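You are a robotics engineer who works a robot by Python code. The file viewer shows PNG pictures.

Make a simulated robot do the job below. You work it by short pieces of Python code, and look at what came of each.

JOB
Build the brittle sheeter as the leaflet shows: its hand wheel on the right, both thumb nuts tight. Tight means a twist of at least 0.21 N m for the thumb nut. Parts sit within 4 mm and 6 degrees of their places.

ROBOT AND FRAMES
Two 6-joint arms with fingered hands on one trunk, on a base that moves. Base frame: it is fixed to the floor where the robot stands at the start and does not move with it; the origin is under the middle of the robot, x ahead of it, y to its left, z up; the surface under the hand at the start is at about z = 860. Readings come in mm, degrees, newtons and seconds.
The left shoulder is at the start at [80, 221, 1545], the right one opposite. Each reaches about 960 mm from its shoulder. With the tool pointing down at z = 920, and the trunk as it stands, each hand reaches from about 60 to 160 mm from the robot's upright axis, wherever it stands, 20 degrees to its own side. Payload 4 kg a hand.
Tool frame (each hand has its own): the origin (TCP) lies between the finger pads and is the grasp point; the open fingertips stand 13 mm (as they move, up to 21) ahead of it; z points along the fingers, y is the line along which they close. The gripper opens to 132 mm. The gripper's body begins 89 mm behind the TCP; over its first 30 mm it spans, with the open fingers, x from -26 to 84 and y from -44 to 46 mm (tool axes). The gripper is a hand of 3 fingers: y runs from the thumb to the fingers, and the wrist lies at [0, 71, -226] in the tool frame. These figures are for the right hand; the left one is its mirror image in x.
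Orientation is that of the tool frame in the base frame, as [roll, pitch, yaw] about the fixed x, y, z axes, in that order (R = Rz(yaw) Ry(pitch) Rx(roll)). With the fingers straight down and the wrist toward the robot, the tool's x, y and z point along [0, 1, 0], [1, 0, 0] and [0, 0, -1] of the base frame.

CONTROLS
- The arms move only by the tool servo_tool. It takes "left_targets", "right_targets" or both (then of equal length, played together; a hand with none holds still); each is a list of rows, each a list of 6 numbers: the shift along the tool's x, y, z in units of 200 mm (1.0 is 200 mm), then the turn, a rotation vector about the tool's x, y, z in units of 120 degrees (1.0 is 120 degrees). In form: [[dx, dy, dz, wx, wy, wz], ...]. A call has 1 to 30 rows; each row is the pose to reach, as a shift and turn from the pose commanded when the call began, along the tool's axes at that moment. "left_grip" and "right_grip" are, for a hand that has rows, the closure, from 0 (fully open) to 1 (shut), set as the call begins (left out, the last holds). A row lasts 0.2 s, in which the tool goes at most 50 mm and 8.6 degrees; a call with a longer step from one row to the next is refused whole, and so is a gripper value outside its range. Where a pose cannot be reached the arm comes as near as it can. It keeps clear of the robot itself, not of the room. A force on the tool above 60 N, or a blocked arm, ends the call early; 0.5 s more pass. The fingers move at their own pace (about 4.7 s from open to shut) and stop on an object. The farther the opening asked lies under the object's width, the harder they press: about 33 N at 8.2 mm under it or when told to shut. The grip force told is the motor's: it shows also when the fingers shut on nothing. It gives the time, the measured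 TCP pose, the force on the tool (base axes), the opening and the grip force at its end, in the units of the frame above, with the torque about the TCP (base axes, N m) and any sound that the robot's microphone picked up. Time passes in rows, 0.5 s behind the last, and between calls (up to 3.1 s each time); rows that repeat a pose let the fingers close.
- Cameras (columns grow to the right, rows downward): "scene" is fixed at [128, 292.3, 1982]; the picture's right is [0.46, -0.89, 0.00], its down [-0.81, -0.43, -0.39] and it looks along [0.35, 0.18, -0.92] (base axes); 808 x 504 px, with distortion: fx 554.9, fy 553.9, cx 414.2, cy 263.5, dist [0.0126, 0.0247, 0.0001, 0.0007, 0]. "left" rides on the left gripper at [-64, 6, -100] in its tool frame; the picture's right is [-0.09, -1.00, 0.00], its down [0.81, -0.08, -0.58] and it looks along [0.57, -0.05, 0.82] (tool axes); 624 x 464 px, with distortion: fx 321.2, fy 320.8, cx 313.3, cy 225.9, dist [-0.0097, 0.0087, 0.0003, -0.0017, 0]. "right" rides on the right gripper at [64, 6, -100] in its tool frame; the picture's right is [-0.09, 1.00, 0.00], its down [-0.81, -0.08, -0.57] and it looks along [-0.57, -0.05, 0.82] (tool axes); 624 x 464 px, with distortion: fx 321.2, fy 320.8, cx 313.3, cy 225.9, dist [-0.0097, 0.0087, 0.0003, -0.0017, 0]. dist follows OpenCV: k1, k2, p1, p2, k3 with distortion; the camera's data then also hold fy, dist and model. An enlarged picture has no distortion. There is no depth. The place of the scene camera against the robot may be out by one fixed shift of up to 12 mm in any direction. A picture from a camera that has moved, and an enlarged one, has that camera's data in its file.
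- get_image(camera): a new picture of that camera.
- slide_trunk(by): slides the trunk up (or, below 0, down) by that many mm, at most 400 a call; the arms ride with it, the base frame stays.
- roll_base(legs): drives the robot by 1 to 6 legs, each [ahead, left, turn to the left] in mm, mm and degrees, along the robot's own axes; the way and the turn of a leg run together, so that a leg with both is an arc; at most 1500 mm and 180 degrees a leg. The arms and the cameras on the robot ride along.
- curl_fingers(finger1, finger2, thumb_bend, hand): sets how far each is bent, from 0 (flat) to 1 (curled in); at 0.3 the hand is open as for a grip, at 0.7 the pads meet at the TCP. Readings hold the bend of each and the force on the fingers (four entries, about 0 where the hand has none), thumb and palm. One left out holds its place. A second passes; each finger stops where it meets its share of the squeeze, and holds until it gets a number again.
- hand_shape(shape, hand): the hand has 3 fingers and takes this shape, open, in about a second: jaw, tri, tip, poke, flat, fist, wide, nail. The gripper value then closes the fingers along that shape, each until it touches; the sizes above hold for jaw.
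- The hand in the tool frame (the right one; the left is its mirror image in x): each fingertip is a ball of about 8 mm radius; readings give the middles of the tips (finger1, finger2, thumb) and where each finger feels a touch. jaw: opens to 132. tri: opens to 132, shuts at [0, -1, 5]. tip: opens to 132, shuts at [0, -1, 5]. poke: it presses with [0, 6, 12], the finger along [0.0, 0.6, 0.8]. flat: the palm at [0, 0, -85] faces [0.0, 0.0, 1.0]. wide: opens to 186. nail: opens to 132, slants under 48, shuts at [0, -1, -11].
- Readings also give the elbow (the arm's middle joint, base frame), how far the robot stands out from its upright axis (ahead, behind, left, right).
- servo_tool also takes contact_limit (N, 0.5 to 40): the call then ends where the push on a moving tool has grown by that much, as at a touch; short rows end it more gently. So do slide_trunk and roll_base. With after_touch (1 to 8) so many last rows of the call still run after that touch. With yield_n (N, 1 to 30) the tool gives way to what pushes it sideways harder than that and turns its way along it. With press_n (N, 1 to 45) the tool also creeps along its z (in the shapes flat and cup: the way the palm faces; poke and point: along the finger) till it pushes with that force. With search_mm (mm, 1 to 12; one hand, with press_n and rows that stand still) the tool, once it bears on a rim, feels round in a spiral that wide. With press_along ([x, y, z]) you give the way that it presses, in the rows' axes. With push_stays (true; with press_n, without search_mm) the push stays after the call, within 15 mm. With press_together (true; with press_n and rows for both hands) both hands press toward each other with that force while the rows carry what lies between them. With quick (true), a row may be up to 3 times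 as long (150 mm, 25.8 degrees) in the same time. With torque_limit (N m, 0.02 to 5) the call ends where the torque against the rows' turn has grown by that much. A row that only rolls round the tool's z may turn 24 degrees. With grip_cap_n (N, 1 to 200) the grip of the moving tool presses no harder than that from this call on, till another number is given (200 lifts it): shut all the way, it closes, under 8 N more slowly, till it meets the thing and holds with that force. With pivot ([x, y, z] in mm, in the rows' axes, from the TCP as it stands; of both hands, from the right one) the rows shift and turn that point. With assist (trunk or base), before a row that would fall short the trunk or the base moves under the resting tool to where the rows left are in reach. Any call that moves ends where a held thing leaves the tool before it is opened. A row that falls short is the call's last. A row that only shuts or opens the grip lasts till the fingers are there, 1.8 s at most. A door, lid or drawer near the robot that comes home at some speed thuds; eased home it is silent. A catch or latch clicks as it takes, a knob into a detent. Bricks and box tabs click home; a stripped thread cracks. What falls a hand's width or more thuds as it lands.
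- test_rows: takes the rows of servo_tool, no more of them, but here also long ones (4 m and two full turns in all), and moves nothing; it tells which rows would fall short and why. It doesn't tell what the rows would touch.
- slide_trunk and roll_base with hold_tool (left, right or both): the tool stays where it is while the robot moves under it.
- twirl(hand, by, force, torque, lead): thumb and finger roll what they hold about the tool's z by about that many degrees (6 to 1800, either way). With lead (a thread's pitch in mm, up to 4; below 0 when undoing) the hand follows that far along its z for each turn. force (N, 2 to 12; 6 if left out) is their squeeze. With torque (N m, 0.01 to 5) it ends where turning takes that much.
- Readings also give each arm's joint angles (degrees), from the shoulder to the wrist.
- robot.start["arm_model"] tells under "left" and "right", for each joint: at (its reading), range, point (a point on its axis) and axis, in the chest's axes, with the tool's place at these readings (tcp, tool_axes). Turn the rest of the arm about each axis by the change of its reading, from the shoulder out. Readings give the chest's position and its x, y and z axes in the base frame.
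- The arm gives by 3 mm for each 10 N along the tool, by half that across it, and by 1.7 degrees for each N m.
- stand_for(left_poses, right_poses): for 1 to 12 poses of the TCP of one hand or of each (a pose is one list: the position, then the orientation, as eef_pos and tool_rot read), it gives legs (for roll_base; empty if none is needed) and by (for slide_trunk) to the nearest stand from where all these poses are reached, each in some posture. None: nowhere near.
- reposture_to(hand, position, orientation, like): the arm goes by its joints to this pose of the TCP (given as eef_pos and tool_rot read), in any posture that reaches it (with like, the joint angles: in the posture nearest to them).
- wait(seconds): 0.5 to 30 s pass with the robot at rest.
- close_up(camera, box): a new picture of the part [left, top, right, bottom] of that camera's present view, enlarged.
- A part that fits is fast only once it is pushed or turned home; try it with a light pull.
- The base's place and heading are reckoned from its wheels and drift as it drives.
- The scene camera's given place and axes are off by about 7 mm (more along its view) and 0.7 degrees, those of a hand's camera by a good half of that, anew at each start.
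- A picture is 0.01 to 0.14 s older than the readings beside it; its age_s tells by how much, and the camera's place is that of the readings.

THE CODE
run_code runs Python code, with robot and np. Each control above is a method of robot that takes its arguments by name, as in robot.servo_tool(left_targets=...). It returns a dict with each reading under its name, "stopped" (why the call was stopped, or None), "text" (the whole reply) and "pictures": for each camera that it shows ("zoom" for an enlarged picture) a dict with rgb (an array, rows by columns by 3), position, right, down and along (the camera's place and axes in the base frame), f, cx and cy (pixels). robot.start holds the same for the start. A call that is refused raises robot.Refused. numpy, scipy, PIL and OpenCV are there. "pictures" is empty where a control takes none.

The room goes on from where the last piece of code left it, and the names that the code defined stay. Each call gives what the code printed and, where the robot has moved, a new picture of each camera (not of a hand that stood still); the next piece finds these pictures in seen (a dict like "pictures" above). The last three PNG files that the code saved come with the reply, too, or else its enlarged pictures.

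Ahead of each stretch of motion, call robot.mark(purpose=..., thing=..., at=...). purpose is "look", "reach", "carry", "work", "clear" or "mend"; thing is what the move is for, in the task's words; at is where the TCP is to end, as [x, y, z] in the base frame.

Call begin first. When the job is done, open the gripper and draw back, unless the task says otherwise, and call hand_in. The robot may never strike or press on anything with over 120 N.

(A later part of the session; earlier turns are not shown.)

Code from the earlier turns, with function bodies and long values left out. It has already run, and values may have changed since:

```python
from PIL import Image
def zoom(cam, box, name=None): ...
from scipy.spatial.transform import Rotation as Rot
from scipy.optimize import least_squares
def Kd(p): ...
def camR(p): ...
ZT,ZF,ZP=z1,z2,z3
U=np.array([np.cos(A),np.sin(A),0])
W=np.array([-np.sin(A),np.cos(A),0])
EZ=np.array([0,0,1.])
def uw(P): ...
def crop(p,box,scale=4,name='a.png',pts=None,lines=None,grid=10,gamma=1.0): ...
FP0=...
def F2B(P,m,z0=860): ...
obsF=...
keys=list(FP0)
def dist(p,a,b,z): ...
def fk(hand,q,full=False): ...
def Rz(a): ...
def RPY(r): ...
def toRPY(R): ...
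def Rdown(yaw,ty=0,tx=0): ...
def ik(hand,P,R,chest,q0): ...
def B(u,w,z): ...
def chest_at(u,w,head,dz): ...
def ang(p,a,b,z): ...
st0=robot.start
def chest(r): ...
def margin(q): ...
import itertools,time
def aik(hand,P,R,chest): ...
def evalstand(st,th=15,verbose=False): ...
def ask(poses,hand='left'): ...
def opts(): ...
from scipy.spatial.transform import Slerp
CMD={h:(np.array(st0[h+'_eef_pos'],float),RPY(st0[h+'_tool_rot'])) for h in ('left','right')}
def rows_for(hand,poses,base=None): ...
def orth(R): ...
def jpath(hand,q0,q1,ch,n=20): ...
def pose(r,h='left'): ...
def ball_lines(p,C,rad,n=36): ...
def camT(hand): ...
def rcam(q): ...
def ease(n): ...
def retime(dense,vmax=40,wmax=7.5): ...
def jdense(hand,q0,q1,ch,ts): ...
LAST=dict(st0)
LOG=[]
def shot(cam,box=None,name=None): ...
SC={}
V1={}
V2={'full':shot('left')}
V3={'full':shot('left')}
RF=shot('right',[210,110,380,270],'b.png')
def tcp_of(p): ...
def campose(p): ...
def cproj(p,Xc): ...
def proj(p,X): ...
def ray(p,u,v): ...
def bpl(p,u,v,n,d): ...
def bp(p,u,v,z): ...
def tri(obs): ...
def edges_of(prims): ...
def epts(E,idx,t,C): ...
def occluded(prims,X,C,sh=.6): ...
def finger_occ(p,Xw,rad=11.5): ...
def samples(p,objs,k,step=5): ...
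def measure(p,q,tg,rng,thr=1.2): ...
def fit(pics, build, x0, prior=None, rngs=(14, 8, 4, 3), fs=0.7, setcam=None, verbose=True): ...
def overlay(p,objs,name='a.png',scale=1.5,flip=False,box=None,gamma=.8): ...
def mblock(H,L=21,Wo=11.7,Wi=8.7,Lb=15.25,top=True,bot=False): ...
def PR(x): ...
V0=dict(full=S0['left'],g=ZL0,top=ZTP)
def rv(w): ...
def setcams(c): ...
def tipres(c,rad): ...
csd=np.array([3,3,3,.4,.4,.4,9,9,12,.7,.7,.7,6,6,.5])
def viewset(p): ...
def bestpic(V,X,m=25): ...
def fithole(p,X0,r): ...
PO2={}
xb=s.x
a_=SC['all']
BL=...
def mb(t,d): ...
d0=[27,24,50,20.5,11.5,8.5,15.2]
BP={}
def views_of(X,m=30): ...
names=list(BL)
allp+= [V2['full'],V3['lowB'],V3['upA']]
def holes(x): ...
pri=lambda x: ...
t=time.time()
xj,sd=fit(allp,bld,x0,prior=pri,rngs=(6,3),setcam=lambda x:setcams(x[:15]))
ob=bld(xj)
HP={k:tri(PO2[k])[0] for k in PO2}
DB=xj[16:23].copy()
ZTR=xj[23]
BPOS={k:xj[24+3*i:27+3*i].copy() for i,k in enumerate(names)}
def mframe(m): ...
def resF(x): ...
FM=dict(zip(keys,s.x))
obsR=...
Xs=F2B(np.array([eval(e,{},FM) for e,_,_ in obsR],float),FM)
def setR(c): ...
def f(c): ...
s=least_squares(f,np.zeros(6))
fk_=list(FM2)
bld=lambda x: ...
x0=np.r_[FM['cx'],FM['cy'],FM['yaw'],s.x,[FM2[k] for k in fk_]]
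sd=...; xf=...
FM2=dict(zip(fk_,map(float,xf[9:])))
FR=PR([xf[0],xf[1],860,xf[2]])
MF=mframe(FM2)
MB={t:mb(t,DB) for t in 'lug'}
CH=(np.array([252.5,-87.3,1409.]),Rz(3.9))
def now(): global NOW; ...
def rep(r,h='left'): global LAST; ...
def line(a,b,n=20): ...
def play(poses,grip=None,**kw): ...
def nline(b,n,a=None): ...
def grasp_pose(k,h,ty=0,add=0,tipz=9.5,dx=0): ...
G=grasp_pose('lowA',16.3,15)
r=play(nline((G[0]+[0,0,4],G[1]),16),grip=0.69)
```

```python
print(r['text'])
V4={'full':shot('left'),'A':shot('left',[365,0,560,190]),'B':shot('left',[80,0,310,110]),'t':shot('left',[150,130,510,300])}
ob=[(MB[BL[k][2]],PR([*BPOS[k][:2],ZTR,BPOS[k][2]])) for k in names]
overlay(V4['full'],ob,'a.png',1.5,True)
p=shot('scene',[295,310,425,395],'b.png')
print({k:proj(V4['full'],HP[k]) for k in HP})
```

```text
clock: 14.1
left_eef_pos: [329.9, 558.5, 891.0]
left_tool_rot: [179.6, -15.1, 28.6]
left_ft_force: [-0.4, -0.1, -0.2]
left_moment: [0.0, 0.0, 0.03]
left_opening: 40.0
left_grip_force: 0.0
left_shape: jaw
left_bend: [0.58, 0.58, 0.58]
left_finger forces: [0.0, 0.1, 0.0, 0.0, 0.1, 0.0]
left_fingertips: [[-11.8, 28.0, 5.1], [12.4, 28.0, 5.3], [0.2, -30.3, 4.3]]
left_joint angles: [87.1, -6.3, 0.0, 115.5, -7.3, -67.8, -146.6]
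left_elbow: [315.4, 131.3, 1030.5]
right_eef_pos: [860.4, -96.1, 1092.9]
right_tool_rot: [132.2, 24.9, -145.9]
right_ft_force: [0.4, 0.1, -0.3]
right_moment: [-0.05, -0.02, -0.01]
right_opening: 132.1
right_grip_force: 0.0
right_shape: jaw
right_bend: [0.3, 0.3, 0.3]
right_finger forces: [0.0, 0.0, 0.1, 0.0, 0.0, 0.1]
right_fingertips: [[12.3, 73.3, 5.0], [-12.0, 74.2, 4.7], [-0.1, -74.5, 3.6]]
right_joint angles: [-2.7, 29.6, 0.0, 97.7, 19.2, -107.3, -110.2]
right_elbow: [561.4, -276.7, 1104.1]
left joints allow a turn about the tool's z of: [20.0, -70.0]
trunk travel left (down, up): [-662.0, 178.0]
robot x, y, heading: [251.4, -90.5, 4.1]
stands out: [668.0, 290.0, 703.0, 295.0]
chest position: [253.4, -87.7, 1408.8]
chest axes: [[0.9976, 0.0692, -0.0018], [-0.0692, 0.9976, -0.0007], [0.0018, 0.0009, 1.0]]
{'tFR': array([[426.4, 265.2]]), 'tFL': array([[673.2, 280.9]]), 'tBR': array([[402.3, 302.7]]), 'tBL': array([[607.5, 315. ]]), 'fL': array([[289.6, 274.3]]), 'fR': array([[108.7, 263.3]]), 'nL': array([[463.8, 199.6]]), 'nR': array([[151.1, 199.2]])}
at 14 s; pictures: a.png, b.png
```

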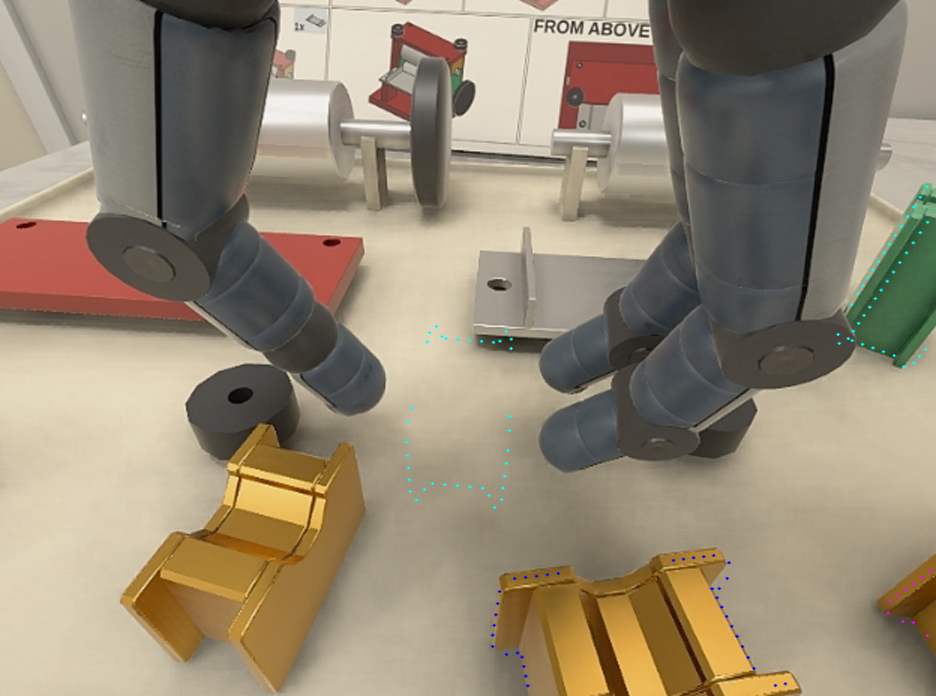

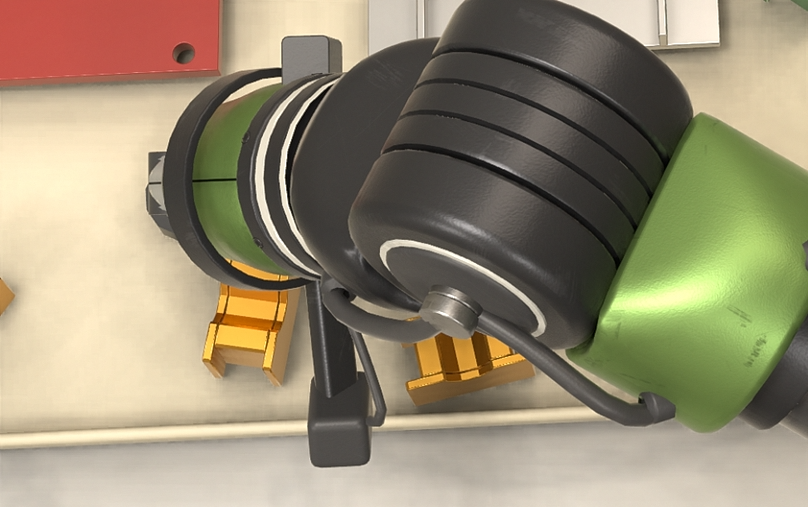

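```python
def finger_occ(p,Xw,rad=11.5):
    if 'tips' not in p: return np.zeros(len(Xw),bool)
    P,R=tcp_of(p) if p['cam']=='left' else p['tool']; C,Rc=campose(p)
    if 'fix' in p:
        q={k:v for k,v in p.items() if k!='fix'}; C0,R0=campose(q); Xw=(Xw-C)@Rc@R0.T+C0; C=C0
    X=(Xw-P)@R; C=(C-P)@R; occ=np.zeros(len(X),bool); d=C-X
    for t in p['tips']:
        s_=np.sign(t[1]); kn=np.array([t[0],s_*(50+.3*abs(t[1])),-32]); bs=np.array([t[0],s_*36,-95])
        for q,r in [(t+(kn-t)*s,9.6+4*s) for s in np.linspace(0,1,8)]+[(kn+(bs-kn)*s,13) for s in np.linspace(0,1,7)]:
            s=np.clip(((q-X)*d).sum(1)/(d*d).sum(1),0,1); occ|=np.linalg.norm(X+s[:,None]*d-q,axis=1)<r
    return occ
def fit_upright(pics,mod,x0,zsd=2.,rngs=(14,8,4,3),extra=[]):
    b=lambda x:[(mod,PR(x))]+extra
    x,sd=fit(pics,b,x0,prior=lambda x:np.array([(x[2]-x0[2])/zsd]),rngs=rngs); return x,b(x)
p=V4['full']; c=[bp(p,*q,ZTR+26.7) for q in [(465,40),(540,64),(395,165),(448,177)]]; print(c)
d=(c[2]+c[3]-c[0]-c[1]); x0=np.r_[np.mean(c,0)[:2],ZTR,np.degrees(np.arctan2(d[1],d[0]))]
x,o=fit_upright([p],MB['l'],x0,rngs=(6,3)); x,o=fit_upright([V4['A']],MB['l'],x); print(x); overlay(V4['A'],o,'a.png',1,True); xA=x
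x,o=fit_upright([V4['B']],MB['l'],np.r_[BPOS['lowB'][:2],ZTR,BPOS['lowB'][2]]); print(x,BPOS['lowB'])
P,R=tcp_of(V4['t']); crop(V4['t'],[0,0,624,464],1.5,'b.png',lines=sum([ball_lines(V4['t'],P+R@t,8) for t in V4['t']['tips']],[]),grid=0,gamma=.7);
```

```text
[array([261.1, 555. , 889.9]), array([254.3, 574.5, 889.9]), array([297.1, 568.1, 889.9]), array([290.8, 586. , 889.9])]
fit n=92 med=0.14 inl=0.97
fit n=212 med=0.24 inl=0.87
[276.7 572.  862.4  18.9]
fit n=115 med=0.21 inl=0.90
[295.8 502.  862.7 -48.4] [296.5 502.5 -49.2]
at 14 s; pictures: a.png, b.png
```

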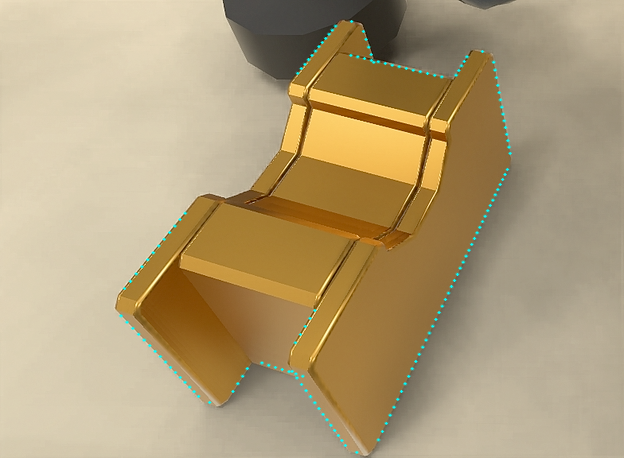

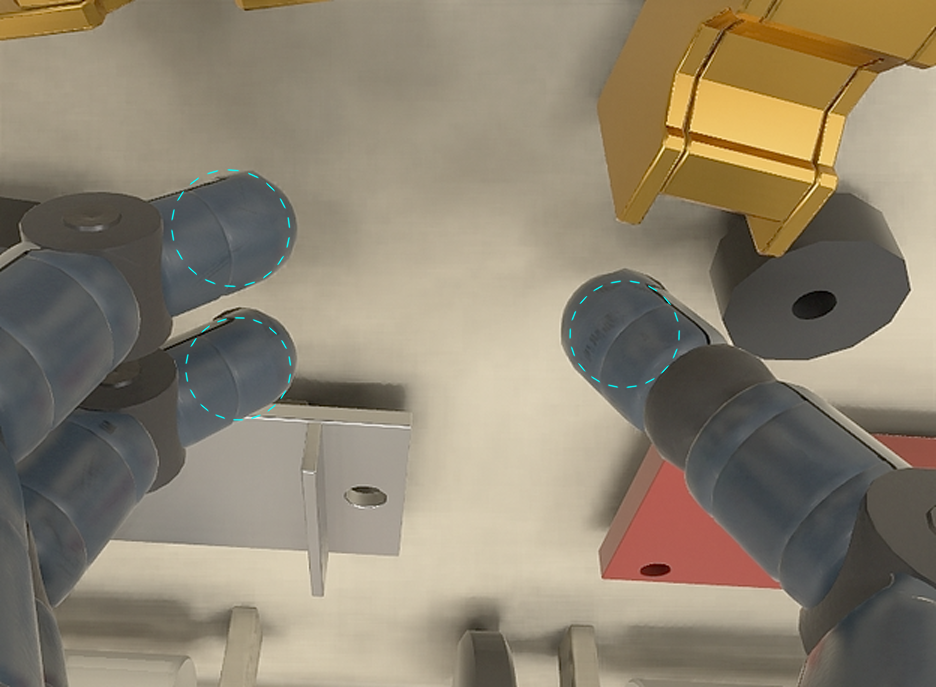

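```python
def tool_bp(p,u,v,x):
    P,R=tcp_of(p); return R.T@(bpl(p,u,v,R[:,0],R[:,0]@P+x)-P)
p=V4['full']
print('f1 distal',tool_bp(p,184,168,-21),'f1 knuckle',tool_bp(p,98,224,-23),'f2 distal',tool_bp(p,198,227,3),'thumb kn',tool_bp(p,523,286,-12),'thumb d',tool_bp(p,422,238,0))
p=V3['full']; print('open: f1 distal',tool_bp(p,84,167,-21),'kn',tool_bp(p,51,232,-23),'th',tool_bp(p,549,295,-12))
BPOS['lowA']=xA[[0,1,3]]; BPOS['lowB']=np.array([296.1,502.2,-48.8]); ZTR=862.8
G=grasp_pose('lowA',16.5,15,tipz=4.3)
Pb,Rb=PR([*BPOS['lowB'][:2],ZTR,BPOS['lowB'][2]])
print([G[1].T@(Pb+Rb@[sx*20.8,sy*11.6,26.7]-G[0]) for sx in (-1,1) for sy in (-1,1)]); print(aik('left',*G,CH))
```

```text
f1 distal [-21.   40.  -14.5] f1 knuckle [-23.   46.9 -46.7] f2 distal [  3.   39.8 -11. ] thumb kn [-12.  -50.9 -45.7] thumb d [ -0.  -38.2 -12.3]
open: f1 distal [-21.   66.1 -18.6] kn [-23.   54.  -50.3] th [-12.  -56.  -48.2]
[array([-19.6,  57. , -11.5]), array([ 1.2, 48.2, -5.9]), array([-4.3, 95.5, -7.4]), array([16.4, 86.7, -1.9])]
[  97.4   -2.7    0.   111.     6.9  -66.6 -167.2]
at 14 s; pictures: none, as the robot has not moved
```

```python
def finger_occ(p,Xw,rad=11.5):
    if 'tips' not in p: return np.zeros(len(Xw),bool)
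    P,R=tcp_of(p) if p['cam']=='left' else p['tool']; C,Rc=campose(p)
    if 'fix' in p:
        q={k:v for k,v in p.items() if k!='fix'}; C0,R0=campose(q); Xw=(Xw-C)@Rc@R0.T+C0; C=C0
    X=(Xw-P)@R; C=(C-P)@R; occ=np.zeros(len(X),bool); d=C-X
    for t in p['tips']:
        s_=np.sign(t[1]); y=abs(t[1]); J=[t,np.array([t[0],s_*(24+.57*y),-14]),np.array([t[0],s_*(45+.14*y),-47]),np.array([t[0],s_*33,-95])]
        for a,b,r in zip(J[:-1],J[1:],(10,11.5,12.5)):
            for u in np.linspace(0,1,6):
                q=a+(b-a)*u; s=np.clip(((q-X)*d).sum(1)/(d*d).sum(1),0,1); occ|=np.linalg.norm(X+s[:,None]*d-q,axis=1)<r
    return occ
def bez(Ps,Ra,Rb,n=60,r0=0.,r1=1.):
    from math import comb
    k=len(Ps)-1; sl=Slerp([0,1],Rot.from_matrix([Ra,Rb])); out=[]
    for t in np.linspace(0,1,n+1):
        s=np.clip((t-r0)/(r1-r0),0,1); s=s*s*(3-2*s)
        out.append((sum(comb(k,i)*t**i*(1-t)**(k-i)*np.array(Ps[i],float) for i in range(k+1)),sl(s).as_matrix()))
    return out
def zoom_on(cam,X,margin=8,name=None,minw=104,base=None):
    p=base or shot(cam); q=proj(p,X); h,w=p['rgb'].shape[:2]; lo,hi=q.min(0)-margin,q.max(0)+margin; c=(lo+hi)/2
    sz=np.maximum(hi-lo,[minw*.75,minw*.55]); lo,hi=np.maximum(c-sz/2,0),np.minimum(c+sz/2,[w,h])
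    return shot(cam,[*lo,*hi],name)
def corners(mod,T):
    E=mod['E'] if 'E' in mod else edges_of(mod['prims']); return np.vstack([E[:,:3],E[:,3:6]])@T[1].T+T[0]
def rel(T,Tt): return Tt[1].T@(T[0]-Tt[0]),Tt[1].T@T[1]
CMD['left']=now(); a=CMD['left']
robot.mark(purpose='mend',thing='first lower bearing block (it shifted)',at=G[0].tolist())
r=play(retime(bez([a[0],a[0]+45*EZ,G[0]+55*EZ,G[0]+40*EZ,G[0]],a[1],G[1],r1=.7),vmax=16),grip=0.715)
T=PR(xA); p=zoom_on('left',corners(MB['l'],T)); x,o=fit_upright([p],MB['l'],xA); overlay(p,o,'a.png',1,True); print(x,rel(PR(x),tcp_of(p))[0])
```

```text
t=16.5 stop=None P=[275.4 572.2 884. ] rpy=[-179.7  -15.    19. ] dP=[-0.4  1.   0.5] dR=[0.24, 0.09, 0.12] F=[-1.3, 0.3, -0.2] M=[0.01, 0.02, -0.01] open=37.4 gf=0.1 q=[98.0, -3.1, 0.0, 111.1, 7.4, -66.0, -167.9] chz=1408.8
fit n=182 med=0.62 inl=0.71
[276.  572.9 862.1  19. ] [-4.9 -0.3 21.3]
at 16 s; pictures: scene, left, a.png
```

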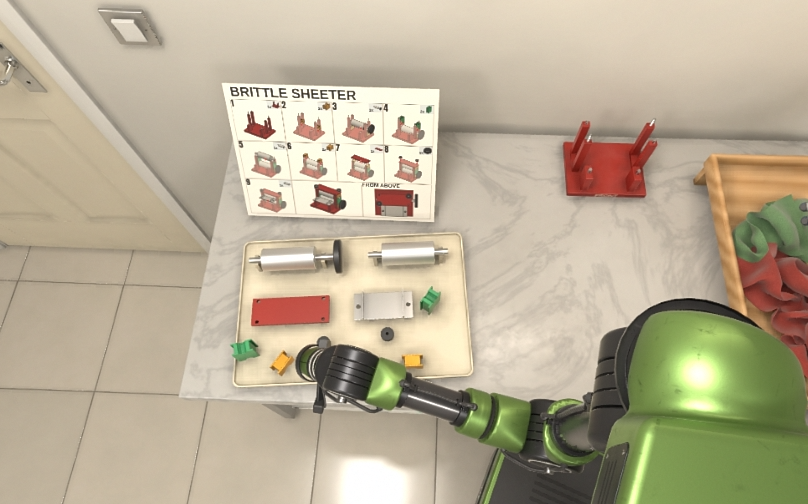

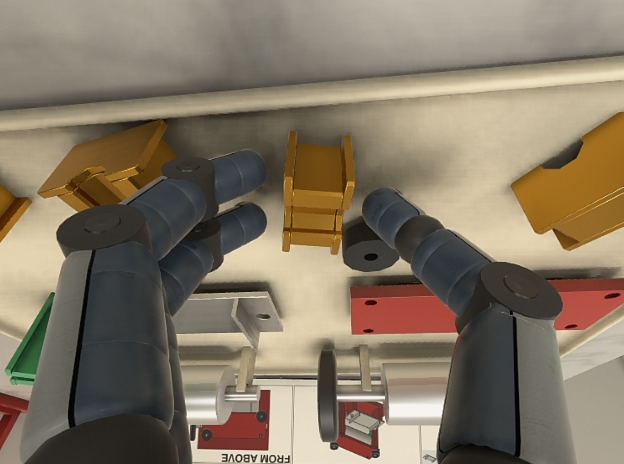

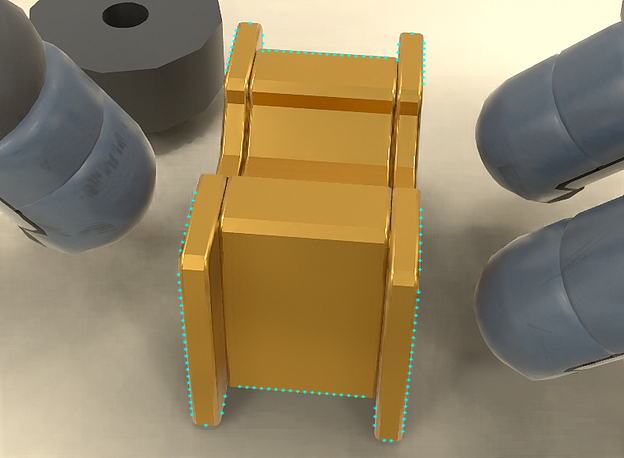

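```python
def x6(T): e=toRPY(T[1]); return np.r_[T[0],e[2],e[0],e[1]]
def mul(A_,B_): return A_[0]+A_[1]@B_[0],A_[1]@B_[1]
def inv(A_): return -A_[1].T@A_[0],A_[1].T
def fit6(pics,mod,T,extra=[],rngs=(14,8,4,3),psd=(5,5,5,5,5,5)):
    b=lambda x:[(mod,(T[0]+x[:3],rv(x[3:6])@T[1]))]+extra
    x,sd=fit(pics,b,np.zeros(6),prior=lambda x:x/np.array(psd),rngs=rngs); return b(x)[0][1],b(x),sd
a=CMD['left']; tgt=(a[0]-[0,0,1.2],a[1])
r=play([tgt]*5,grip=1.0,grip_cap_n=15); print(r['left_fingertips'],r['left_finger forces'])
p=zoom_on('left',corners(MB['l'],PR(x))); T,o,sd=fit6([p],MB['l'],PR(x)); overlay(p,o,'a.png',1,True); print(x6(T),np.round(sd,2).tolist()); INH=rel(T,tcp_of(p))
```

```text
t=17.7 stop=None P=[276.  572.3 882.2] rpy=[-179.8  -14.9   18.9] dP=[ 0.1  1.1 -0. ] dR=[0.19, 0.17, 0.05] F=[0.8, -1.3, 0.0] M=[0.03, -0.01, -0.01] open=21.4 gf=15.1 q=[98.0, -3.1, 0.0, 110.7, 7.4, -65.7, -167.9] chz=1408.8
    left_mean force : [0.32, -0.23, 0.09]
    left_touch : [[-12.2, 12.8, 5.0], [11.1, 12.1, 4.9], [0.0, -10.9, 2.5]]
[[-10.8, 17.8, 4.9], [12.5, 17.9, 5.0], [-0.3, -16.8, 2.7]] [6.0, 6.1, 0.0, 0.0, 11.6, 0.0]
fit n=181 med=0.39 inl=0.87
[276.3 572.8 863.2  19.4   1.6  -0.4] [0.19, 0.1, 0.15, 0.27, 0.61, 0.13]
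at 18 s; pictures: scene, left, a.png
```

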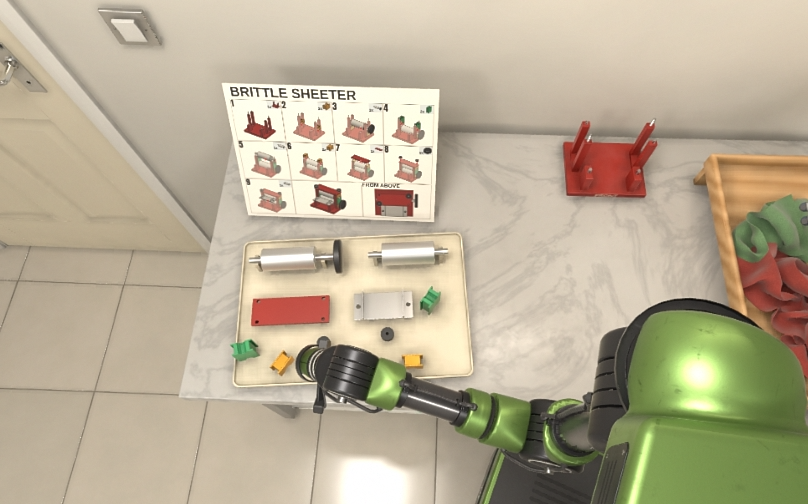

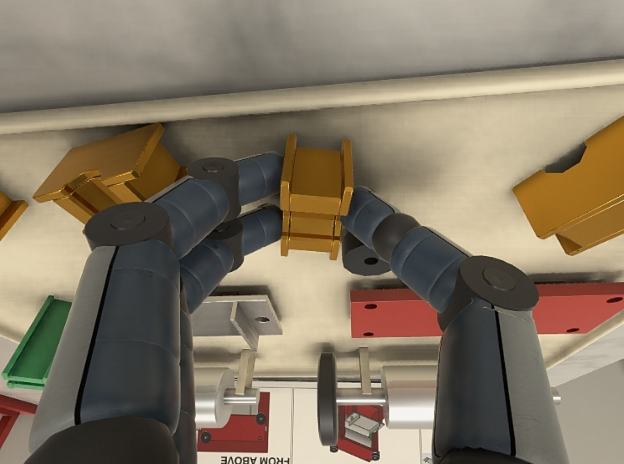

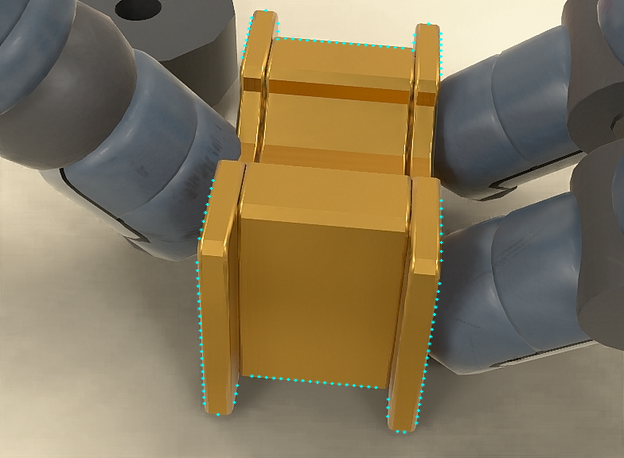

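```python
def FT(b,a,z,yaw=0): return mul(FR,(np.array([b,-a,z],float),Rz(yaw)))
def check(path,verbose=True):
    qs=[aik('left',P,R,CH) for P,R in path]; ms=[margin(q) for q in qs]; i=int(np.argmin(ms))
    t=robot.test_rows(left_targets=rows_for('left',path[:30] if len(path)<=30 else [path[j] for j in np.linspace(0,len(path)-1,30).astype(int)]))['text'].split('\n')[0]
    if verbose: print(len(path),'rows; margin',round(ms[i],1),'at',i,qs[i],'|',t[:300])
    return t.startswith('every row')
def go(path,grip=None,**kw):
    if not check(path): raise RuntimeError('path not in reach')
    n=int(np.ceil(len(path)/30)); m=int(np.ceil(len(path)/n))
    for i in range(0,len(path),m):
        r=play(path[i:i+m],grip if i==0 else None,**kw)
        if r['stopped']: raise RuntimeError('stopped: '+str(r['stopped']))
    return r
CMD['left']=now(); a=CMD['left']
Ht=mul(FT(0,67.8,155),inv(INH))
path=retime(bez([a[0],a[0]+170*EZ,a[0]+170*EZ+120*U,Ht[0]+20*EZ-100*U+100*W,Ht[0]],a[1],Ht[1]),vmax=45)
print([uw(p) for p,_ in path[::3]])
robot.mark(purpose='carry',thing='first lower bearing block',at=mul(FT(0,67.8,27),inv(INH))[0].tolist())
r=go(path)
Tb=mul(tcp_of(NOW),INH); pb=zoom_on('left',corners(MB['l'],Tb),margin=25); Tb,o,sd=fit6([pb],MB['l'],Tb); print(x6(Tb))
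overlay(NOW,[(MF,FR),(MB['l'],Tb)],'a.png',1.6,True);
```

```text
[array([492.1, 402. , 892.7]), array([528.4, 381.3, 990.5]), array([ 614.7,  289.6, 1032.4]), array([ 694.,  182., 1044.]), array([ 768.2,   70.1, 1047.2]), array([ 840. ,  -43.4, 1046.4]), array([ 912.1, -156.7, 1042.3]), array([ 971.4, -238. , 1035.2])]
23 rows; margin -1.8 at 16 [   4.8   24.9    0.   103.5  -47.2 -116.8  -96.3] | left hand would fall short: row 16, 17, 18, 19 (row 16: joint 5 at its end (1 is at the shoulder); short by 34.0 mm and 1.0 degrees; another posture of the arm reaches the last pose; with assist the robot looks for a place from which the rows are in reach)
Traceback (most recent call last):
  File "code42", line 20, in <module>
    r=go(path)
  File "code42", line 9, in go
    if not check(path): raise RuntimeError('path not in reach')
                        ^^^^^^^^^^^^^^^^^^^^^^^^^^^^^^^^^^^^^^^
RuntimeError: path not in reach
at 18 s; pictures: scene
```

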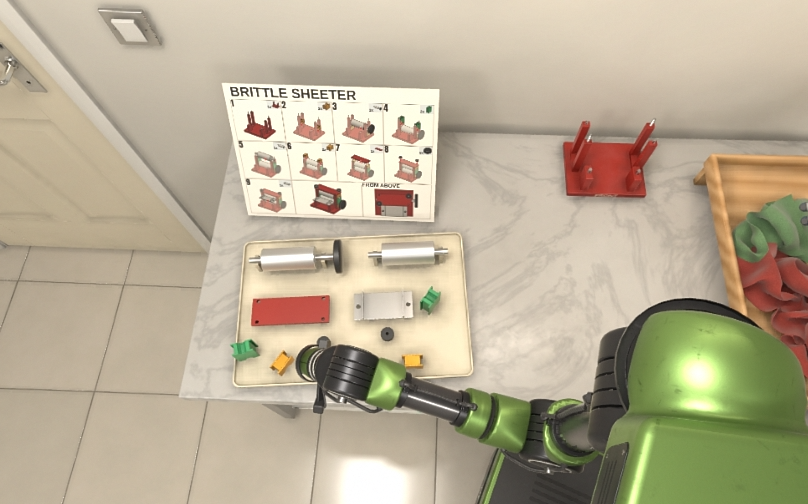

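```python
def fkw(q):
    p,r=fk('left',q); return CH[0]+CH[1]@p-[0,0,4],orth(CH[1]@r)
def hyb(Ps,Ra,Rb,r0=.12,r1=.92,n=80):
    d=bez(Ps,Ra,Rb,n); i0,i1=int(r0*n),int(r1*n)
    qa=ik('left',d[i0][0]+4*EZ,Ra,CH,aik('left',d[i0][0],Ra,CH))[0]; qb=ik('left',d[i1][0]+4*EZ,Rb,CH,aik('left',d[i1][0],Rb,CH))[0]
    L=np.r_[0,np.cumsum([np.linalg.norm(a[0]-b[0]) for a,b in zip(d[:-1],d[1:])])]; out=[]; q=qa.copy()
    for i,(P,_) in enumerate(d):
        if i<=i0: R=Ra
        elif i>=i1: R=Rb
        else:
            s=(L[i]-L[i0])/(L[i1]-L[i0]); q[4:]=qa[4:]*(1-s)+qb[4:]*s
            def f(x): q[[0,1,3]]=x; return fkw(q)[0]-P
            q[[0,1,3]]=least_squares(f,q[[0,1,3]].copy(),max_nfev=8).x; R=fkw(q)[1]
        out.append((P,R))
    return out
path=retime(hyb([a[0],a[0]+170*EZ,a[0]+170*EZ+120*U,Ht[0]+20*EZ-100*U+100*W,Ht[0]],a[1],Ht[1],r1=.97),vmax=45)
r=go(path)
Tb=mul(tcp_of(NOW),INH); pb=zoom_on('left',corners(MB['l'],Tb),margin=25); Tb,o,sd=fit6([pb],MB['l'],Tb); print(x6(Tb))
overlay(NOW,[(MF,FR),(MB['l'],Tb)],'a.png',1.6,True);
```

```text
24 rows; margin 4.0 at 21 [  -5.2   44.7    0.    66.8  -43.6 -111.   -75.5] | every row is in reach
t=23.1 stop=None P=[ 988.3  190.3 1033.4] rpy=[178.8 -14.3  24.5] dP=[-1.  -1.2 -0.7] dR=[0.14, 0.22, -0.03] F=[0.2, -0.2, -2.1] M=[0.0, -0.03, -0.01] open=21.1 gf=15.0 q=[-6.8, 48.9, 0.0, 58.3, -43.3, -109.3, -71.7] chz=1409.3
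    left_touch : [[-11.9, 12.2, 5.3], [10.7, 12.4, 4.9], [0.1, -11.8, 3.5]]
fit n=143 med=0.48 inl=0.86
[ 988.8  190.5 1014.2   24.5    0.     0.1]
at 23 s; pictures: scene, left, a.png
```

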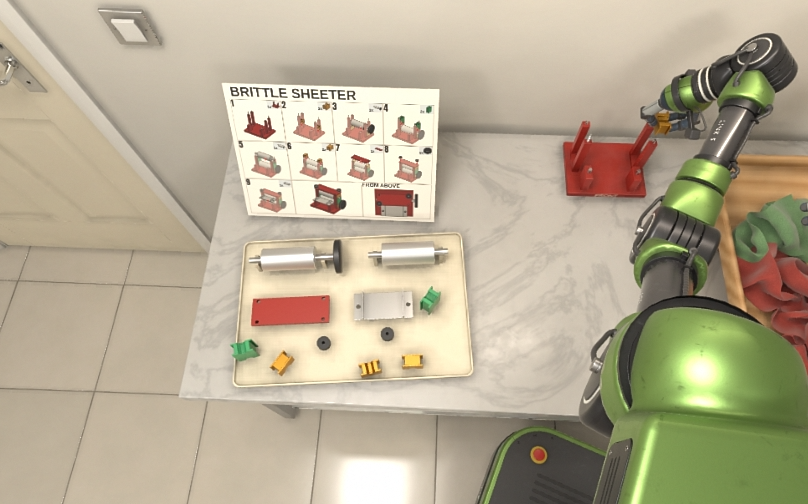

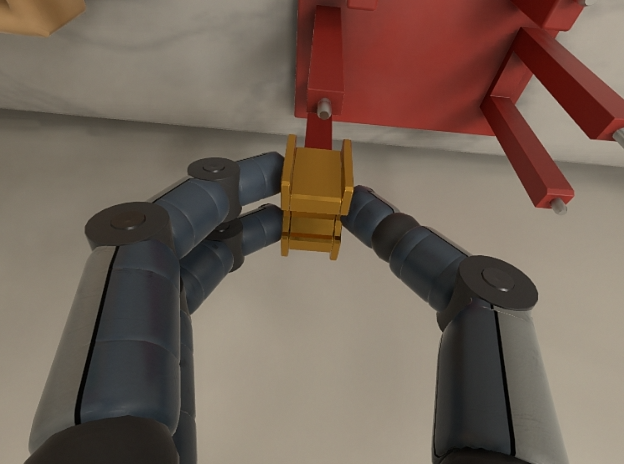

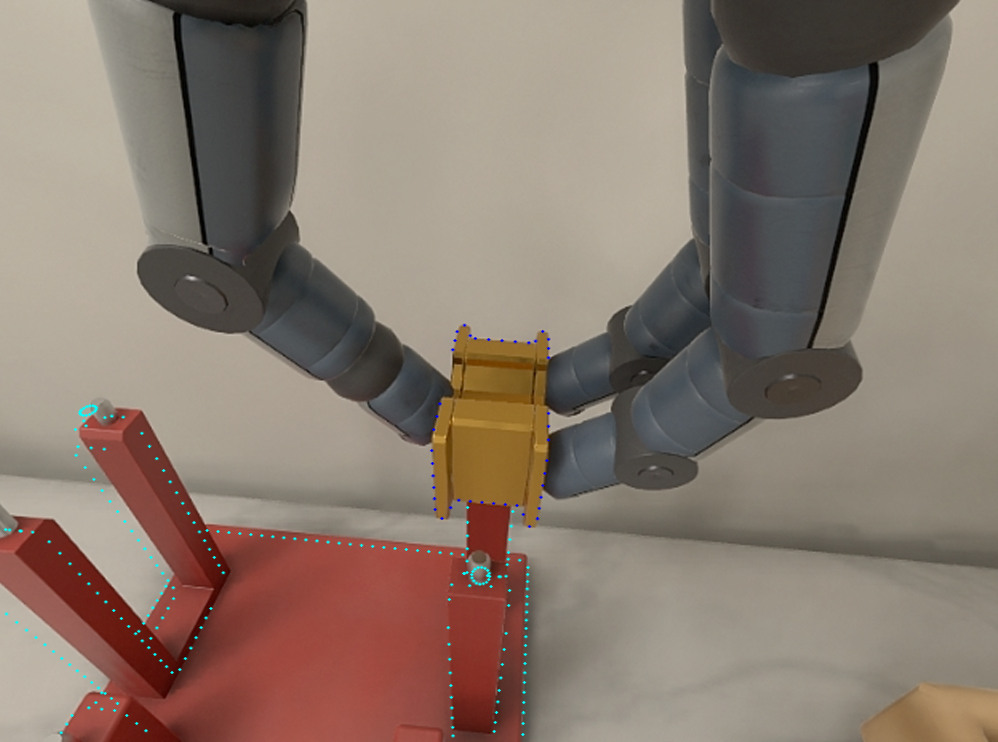

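```python
F1,o,sd=fit6([NOW],MF,(FR[0]+4*U,FR[1]),extra=[(dict(MB['l'],passive=1),Tb)],rngs=(10,6,4,2),psd=(8,8,8,.5,.5,2)); print(x6(F1))
V5=dict(full=NOW,a=shot('left',[280,0,380,160]),b=shot('left',[470,80,624,225]),c=shot('left',[450,0,624,150]),d=shot('left',[275,85,375,160]),blk=pb)
ps=shot('scene',[555,95,690,205]); ps['fix']=SC['frame']['fix'][0],rv(xj[9:12])@camR(ps)
pr_=shot('right',[215,110,380,300]); pr2=shot('right',[265,205,365,295])
RP=[pr_,pr2,RF]; SP=[ps,SC['frame']]
for p in RP+SP: p['_R']=camR(p)
def setRS(cr,cs,RP=RP,SP=SP):
    for p in RP: p['fix']=(p['position']+cr[:3],rv(cr[3:6])@p['_R'])
    for p in SP: p['fix']=(p['position']+cs[:3],rv(cs[3:6])@p['_R'])
dF=F1[0]-FR[0]
x0=np.r_[x6(F1),xf[3:6]+dF,xf[6:9],xj[6:9]+dF,xj[9:12],[FM2[k] for k in fk_]]
bld=lambda x:[(mframe(dict(zip(fk_,x[18:]))),PR(x[:6])),(dict(MB['l'],passive=1),Tb)]
pri=lambda x:np.r_[(x[18:]-x0[18:])/1.,x[9:12]/.7,(x[15:18]-x0[15:18])/.4,x[4:6]/.5,(x[18+fk_.index('pa')]-67.55)/.03]
x5,sd=fit([V5[k] for k in 'abcd']+[RF,SC['frame']],bld,x0,prior=pri,rngs=(8,4,3,2),setcam=lambda x:setRS(x[6:12],x[12:18]))
FM2=dict(zip(fk_,map(float,x5[18:]))); print(np.round(x5[:18],2).tolist(),{k:round(v,2) for k,v in FM2.items()})
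FR=PR(x5[:6]); MF=mframe(FM2); MF['E']=edges_of(MF['prims']); CR=x5[6:12].copy(); CS=x5[12:18].copy()
print('block in frame, left cam',np.round(x6(rel(Tb,FR)),2).tolist())
Tb2,o,sd=fit6([pr2,ps],MB['l'],Tb,extra=[(dict(MF,passive=1),FR)],rngs=(6,3,2)); print('right+scene',np.round(x6(rel(Tb2,FR)),2).tolist(),sd)
o=[(MF,FR),(MB['l'],Tb)]
def tile(ims,name='a.png',cols=2):
    h=max(i.shape[0] for i in ims); w=max(i.shape[1] for i in ims); ims=[np.pad(i,((0,h-i.shape[0]),(0,w-i.shape[1]),(0,0))) for i in ims]
    while len(ims)%cols: ims.append(np.zeros_like(ims[0]))
    Image.fromarray(np.vstack([np.hstack(ims[i:i+cols]) for i in range(0,len(ims),cols)])).save(name)
tile([overlay(V5['d'],o,None,1,True),overlay(V5['b'],o,None,1,True),overlay(pr2,o,None,1,True),overlay(ps,o,None,2,box=[440,60,752,292])])
```

```text
fit n=314 med=0.23 inl=0.93
[965.3 255.6 858.9  24.7  -0.1   0.3]
fit n=2584 med=0.17 inl=0.96
[964.94, 255.39, 859.27, 24.59, -0.09, 0.37, -1.36, 15.59, -9.22, -0.48, -0.04, 0.02, 13.85, 18.44, -14.28, 0.41, 0.58, -0.7] {'La': 87.26, 'bf': -84.25, 'bb': 54.52, 'hb': 13.82, 'pa': 67.55, 'pw': 7.87, 'po': 28.78, 'pi': 15.92, 'pt': 17.53, 'H': 124.06, 'Hc': 121.07, 'Hs': 145.31, 'Hp': 133.01, 'sb': 22.26, 'hs': 20.49, 'qa': 51.65, 'qw': 7.9, 'q0': -77.44, 'q1': -41.79, 'Hq': 63.54, 'qb': -59.6, 'Hqp': 75.5, 'rs': 2.85, 'rp': 3.01, 'rt': 2.0, 'rq': 4.0, 'rqt': 2.77}
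block in frame, left cam [-6.35, -69.21, 154.77, -0.05, 0.14, -0.3]
fit n=141 med=0.30 inl=0.96
right+scene [-7.28, -68.53, 155.88, -0.15, -0.02, 0.33] [0.2 0.2 0.1 0.5 0.4 0.4]
at 23 s; pictures: a.png
```

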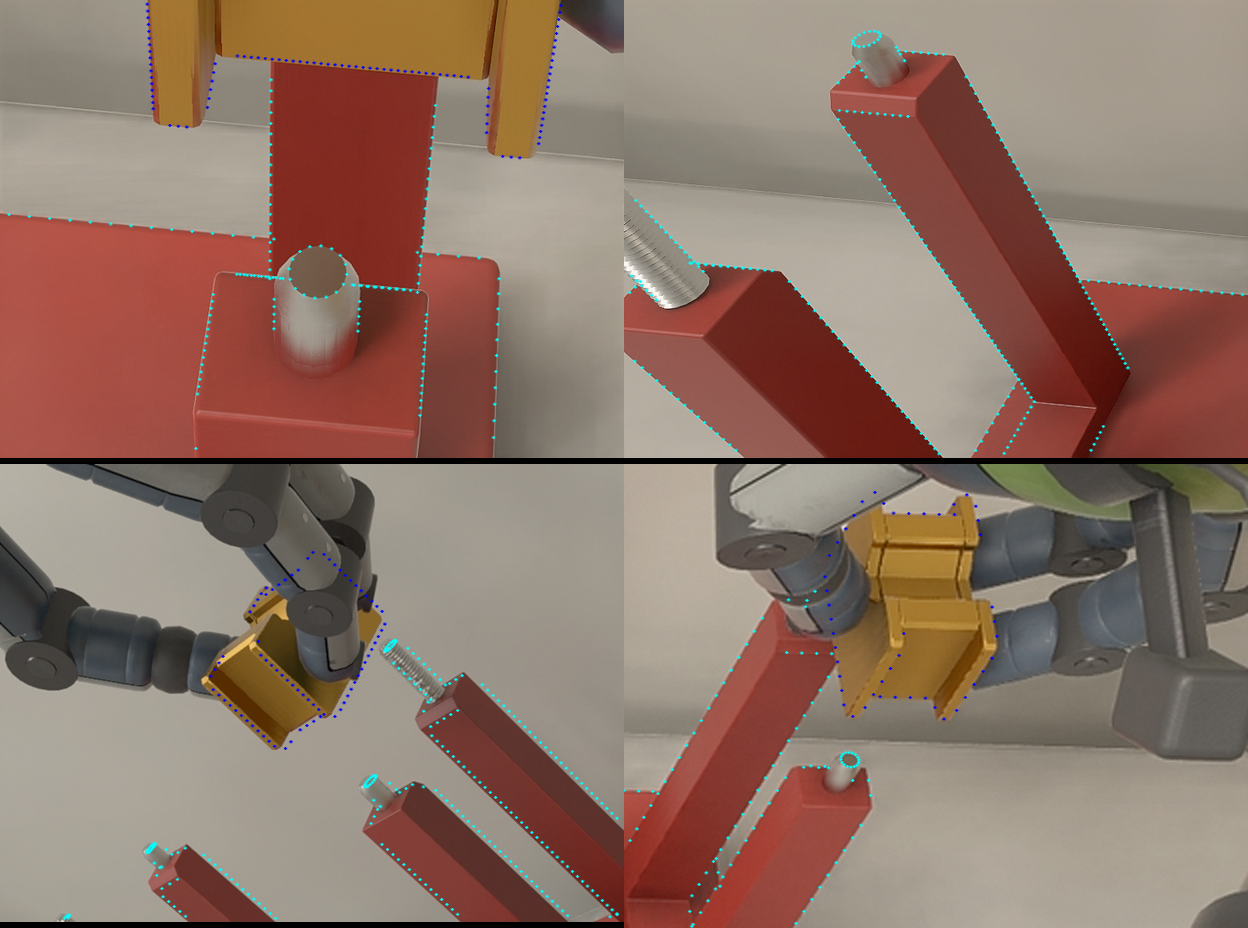

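```python
PLACED=[]   # (model, pose in frame)
def fixpic(p):
    if p['cam']=='right': p['_b']=(p['position']+CR[:3],rv(CR[3:])@camR(p))
    elif p['cam']=='scene': p['_b']=(p['position']+CS[:3],rv(CS[3:])@camR(p))
    else: p.pop('fix',None); p['_b']=campose(p)
    p['fix']=p['_b']; return p
def around(b0,b1,a0,a1,z0,z1): return np.array([FT(b,a,z)[0] for b in (b0,b1) for a in (a0,a1) for z in (z0,z1)])
def zoomw(cam,X,margin=6,minw=104):
    base=fixpic(dict(NOW) if cam=='left' else shot(cam)); return fixpic(zoom_on(cam,X,margin,None,minw,base))
def relfit(pics,mod,T0,rngs=(10,5,3,2),psd=(5,5,5,4,4,4)):
    cams=['left','right','scene']; o=FT(0,0,110)[0]; pas=[(dict(m,passive=1),mul(FR,T)) for m,T in PLACED]
    def setc(x):
        for p in pics:
            c=x[6+6*cams.index(p['cam']):][:6]; Q=rv(c[3:]); p['fix']=(Q@(p['_b'][0]-o)+o+c[:3],Q@p['_b'][1])
    b=lambda x:[(MF,FR)]+([(mod,(T0[0]+x[:3],rv(x[3:6])@T0[1]))] if mod else [])+pas
    sdv=np.r_[psd,[2,2,2,.25,.25,.4],[2,2,2,.2,.2,.3],[1,1,1,.1,.1,.3]]
    x,sd=fit(pics,b,np.zeros(24),prior=lambda x:x/sdv,rngs=rngs,setcam=setc); setc(x); ob=b(x)
    print('cam offs',np.round(x[6:12],2).tolist(),np.round(x[12:15],1).tolist(),np.round(x[18:24],1).tolist())
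    if not mod: return x,ob
    Tf=rel(ob[1][1],FR); print('part in frame (b,-a,z,yaw,roll,pitch)',np.round(x6(Tf),2).tolist(),'sd',np.round(sd[:6],2).tolist())
    return Tf,ob
def steer(Tf,Td):
    # new command so that the held part goes from Tf to Td (both in frame axes)
    A_=mul(FR,Tf); B_=mul(FR,Td); Q=B_[1]@A_[1].T; P,R=CMD['left']; c=mul((P,R),INH)[0]
    return c+(B_[0]-A_[0])+Q@(P-c),Q@R
def LF(b,a,z,yaw=0): return np.array([b,-a,z],float),Rz(yaw)
def look_block(t,side,show=True):
    global INH
    T0=mul(tcp_of(NOW),INH); a=side*PA
    pics=[zoomw('left',corners(MB[t],T0),12),zoomw('left',around(-30,30,a-14,a+14,105,135)),fixpic(dict(NOW)),
          zoomw('right',np.vstack([corners(MB[t],T0),around(-30,30,a-9,a+9,100,146)])),zoomw('scene',np.vstack([corners(MB[t],T0),around(-85,55,-88,88,0,100)]),2)]
    Tf,ob=relfit(pics,MB[t],T0); q=pics[0]; INH=rel(mul(q['_b'],rel(ob[1][1],q['fix'])),tcp_of(q))
    if show: tile([overlay(pics[1],ob[:2],None,1,True),overlay(pics[3],ob[:2],None,1,True)])
    return Tf
PA=FM2['pa']
Tf=look_block('l',1,False)
g=steer(Tf,LF(0,PA,127)); a=CMD['left']
r=go(retime(bez([a[0],g[0]+22*EZ,g[0]+15*EZ,g[0]],a[1],g[1],r1=.6),vmax=8))
Tf=look_block('l',1)
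```

```text
fit n=2034 med=0.21 inl=0.96
cam offs [-0.03, 0.07, 0.19, -0.02, 0.01, -0.06] [0.8, -0.7, -1.2] [-0.2, 0.0, 0.3, -0.0, 0.0, 0.0]
part in frame (b,-a,z,yaw,roll,pitch) [-6.46, -69.08, 154.66, -0.03, 0.13, 0.41] sd [0.1, 0.09, 0.12, 0.18, 0.27, 0.11]
6 rows; margin 7.1 at 0 [  -6.1   50.3    0.    55.4  -42.6 -107.9  -71. ] | every row is in reach
t=25.2 stop=None P=[ 993.6  193.5 1006.3] rpy=[178.4 -14.9  24.6] dP=[-0.6 -1.9 -0.1] dR=[-0.01, -0.03, -0.06] F=[0.0, -0.2, -0.8] M=[0.02, -0.02, -0.01] open=21.1 gf=15.0 q=[-6.3, 48.6, 0.0, 54.1, -42.0, -105.3, -68.4] chz=1409.3
    left_touch : [[-11.8, 12.1, 5.3], [11.5, 11.9, 4.2], [0.2, -11.1, 2.6]]
fit n=2004 med=0.20 inl=0.96
cam offs [0.01, 0.41, -0.63, -0.13, 0.06, -0.1] [0.8, -0.6, -1.2] [0.0, 0.0, 0.0, -0.0, -0.0, -0.0]
part in frame (b,-a,z,yaw,roll,pitch) [0.29, -68.1, 126.91, -0.08, -0.3, -0.13] sd [0.09, 0.08, 0.11, 0.17, 0.27, 0.11]
at 25 s; pictures: scene, left, a.png
```

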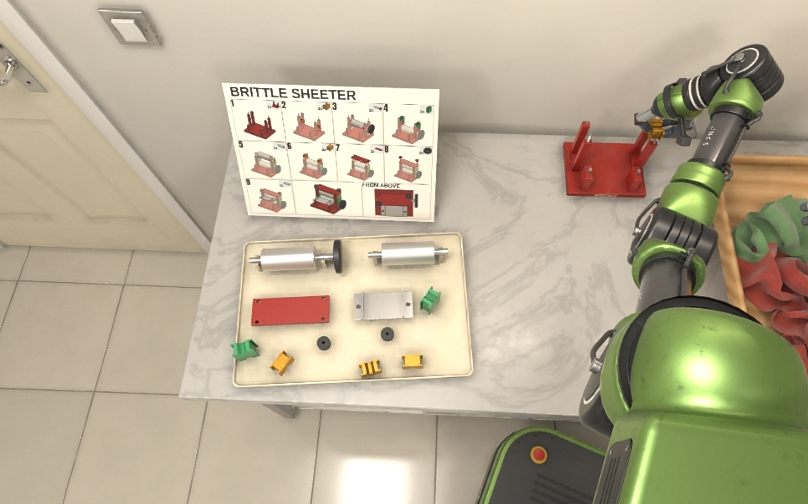

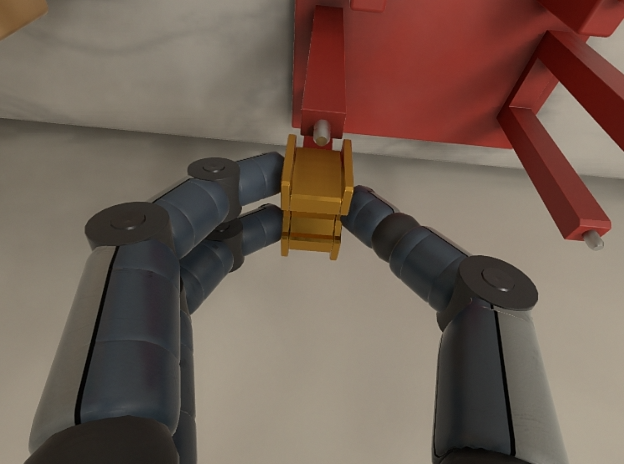

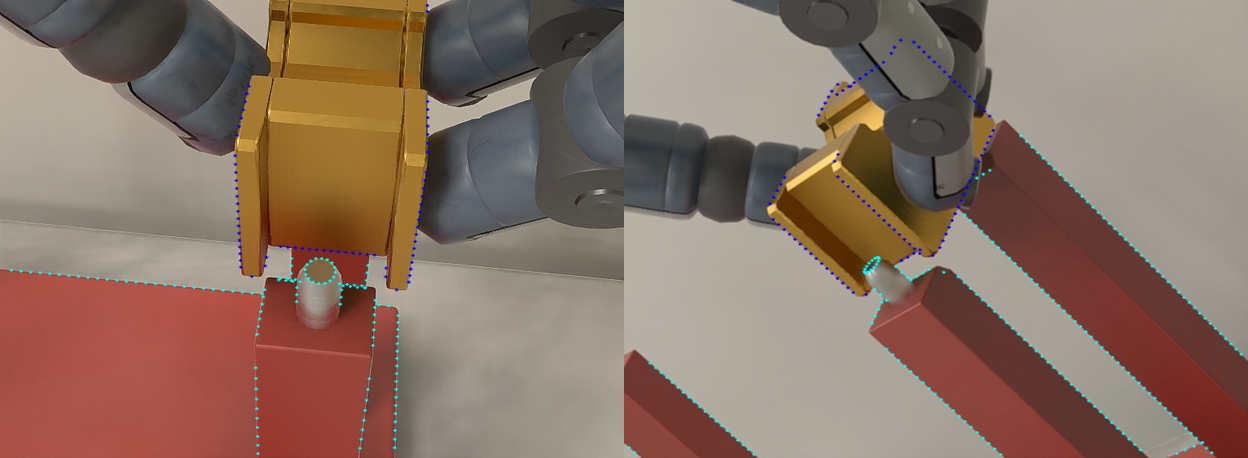

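```python
def descend(Tf,b,a,zs,yaw=0,**kw):
    return play([steer(Tf,LF(b,a,z,yaw)) for z in zs],**kw)
r=descend(Tf,0,PA,[126,124.5,122,118]+list(np.linspace(113,36,16))+[34.5],contact_limit=4)
Tb=rel(mul(tcp_of(NOW),INH),FR); print(x6(Tb),r['left_finger forces'])
p=zoomw('right',around(-85,55,-88,110,0,190)); overlay(p,[(MB['l'],mul(FR,Tb))],'a.png',1.4,True);
```

```text
t=26.8 stop=stopped in row 5 (left hand): the force on the tool changed by as much as was asked; the commanded pose now lies on the row's line, as far along as the tool got P=[ 992.5  195.  1002.9] rpy=[178.8 -14.7  24.4] dP=[-0.8 -0.3 89. ] dR=[0.06, 0.08, -0.23] F=[0.3, -0.1, -0.5] M=[-0.02, -0.01, -0.01] open=21.7 gf=14.9 q=[-6.3, 48.4, 0.0, 53.8, -42.3, -105.1, -68.3] chz=1409.2
    left_touch : [[-12.0, 11.5, 4.4], [11.1, 11.4, 3.0], [0.1, -11.4, 3.1]]
    stopped in row 5 (left hand) : the force on the tool changed by as much as was asked; the commanded pose now lies on the row's line, as far along as the tool got
[ -0.2 -66.5 124.1  -0.1   0.2  -0. ] [7.3, 7.3, 0.0, 0.0, 14.5, 0.0]
at 27 s; pictures: scene, left, a.png
```

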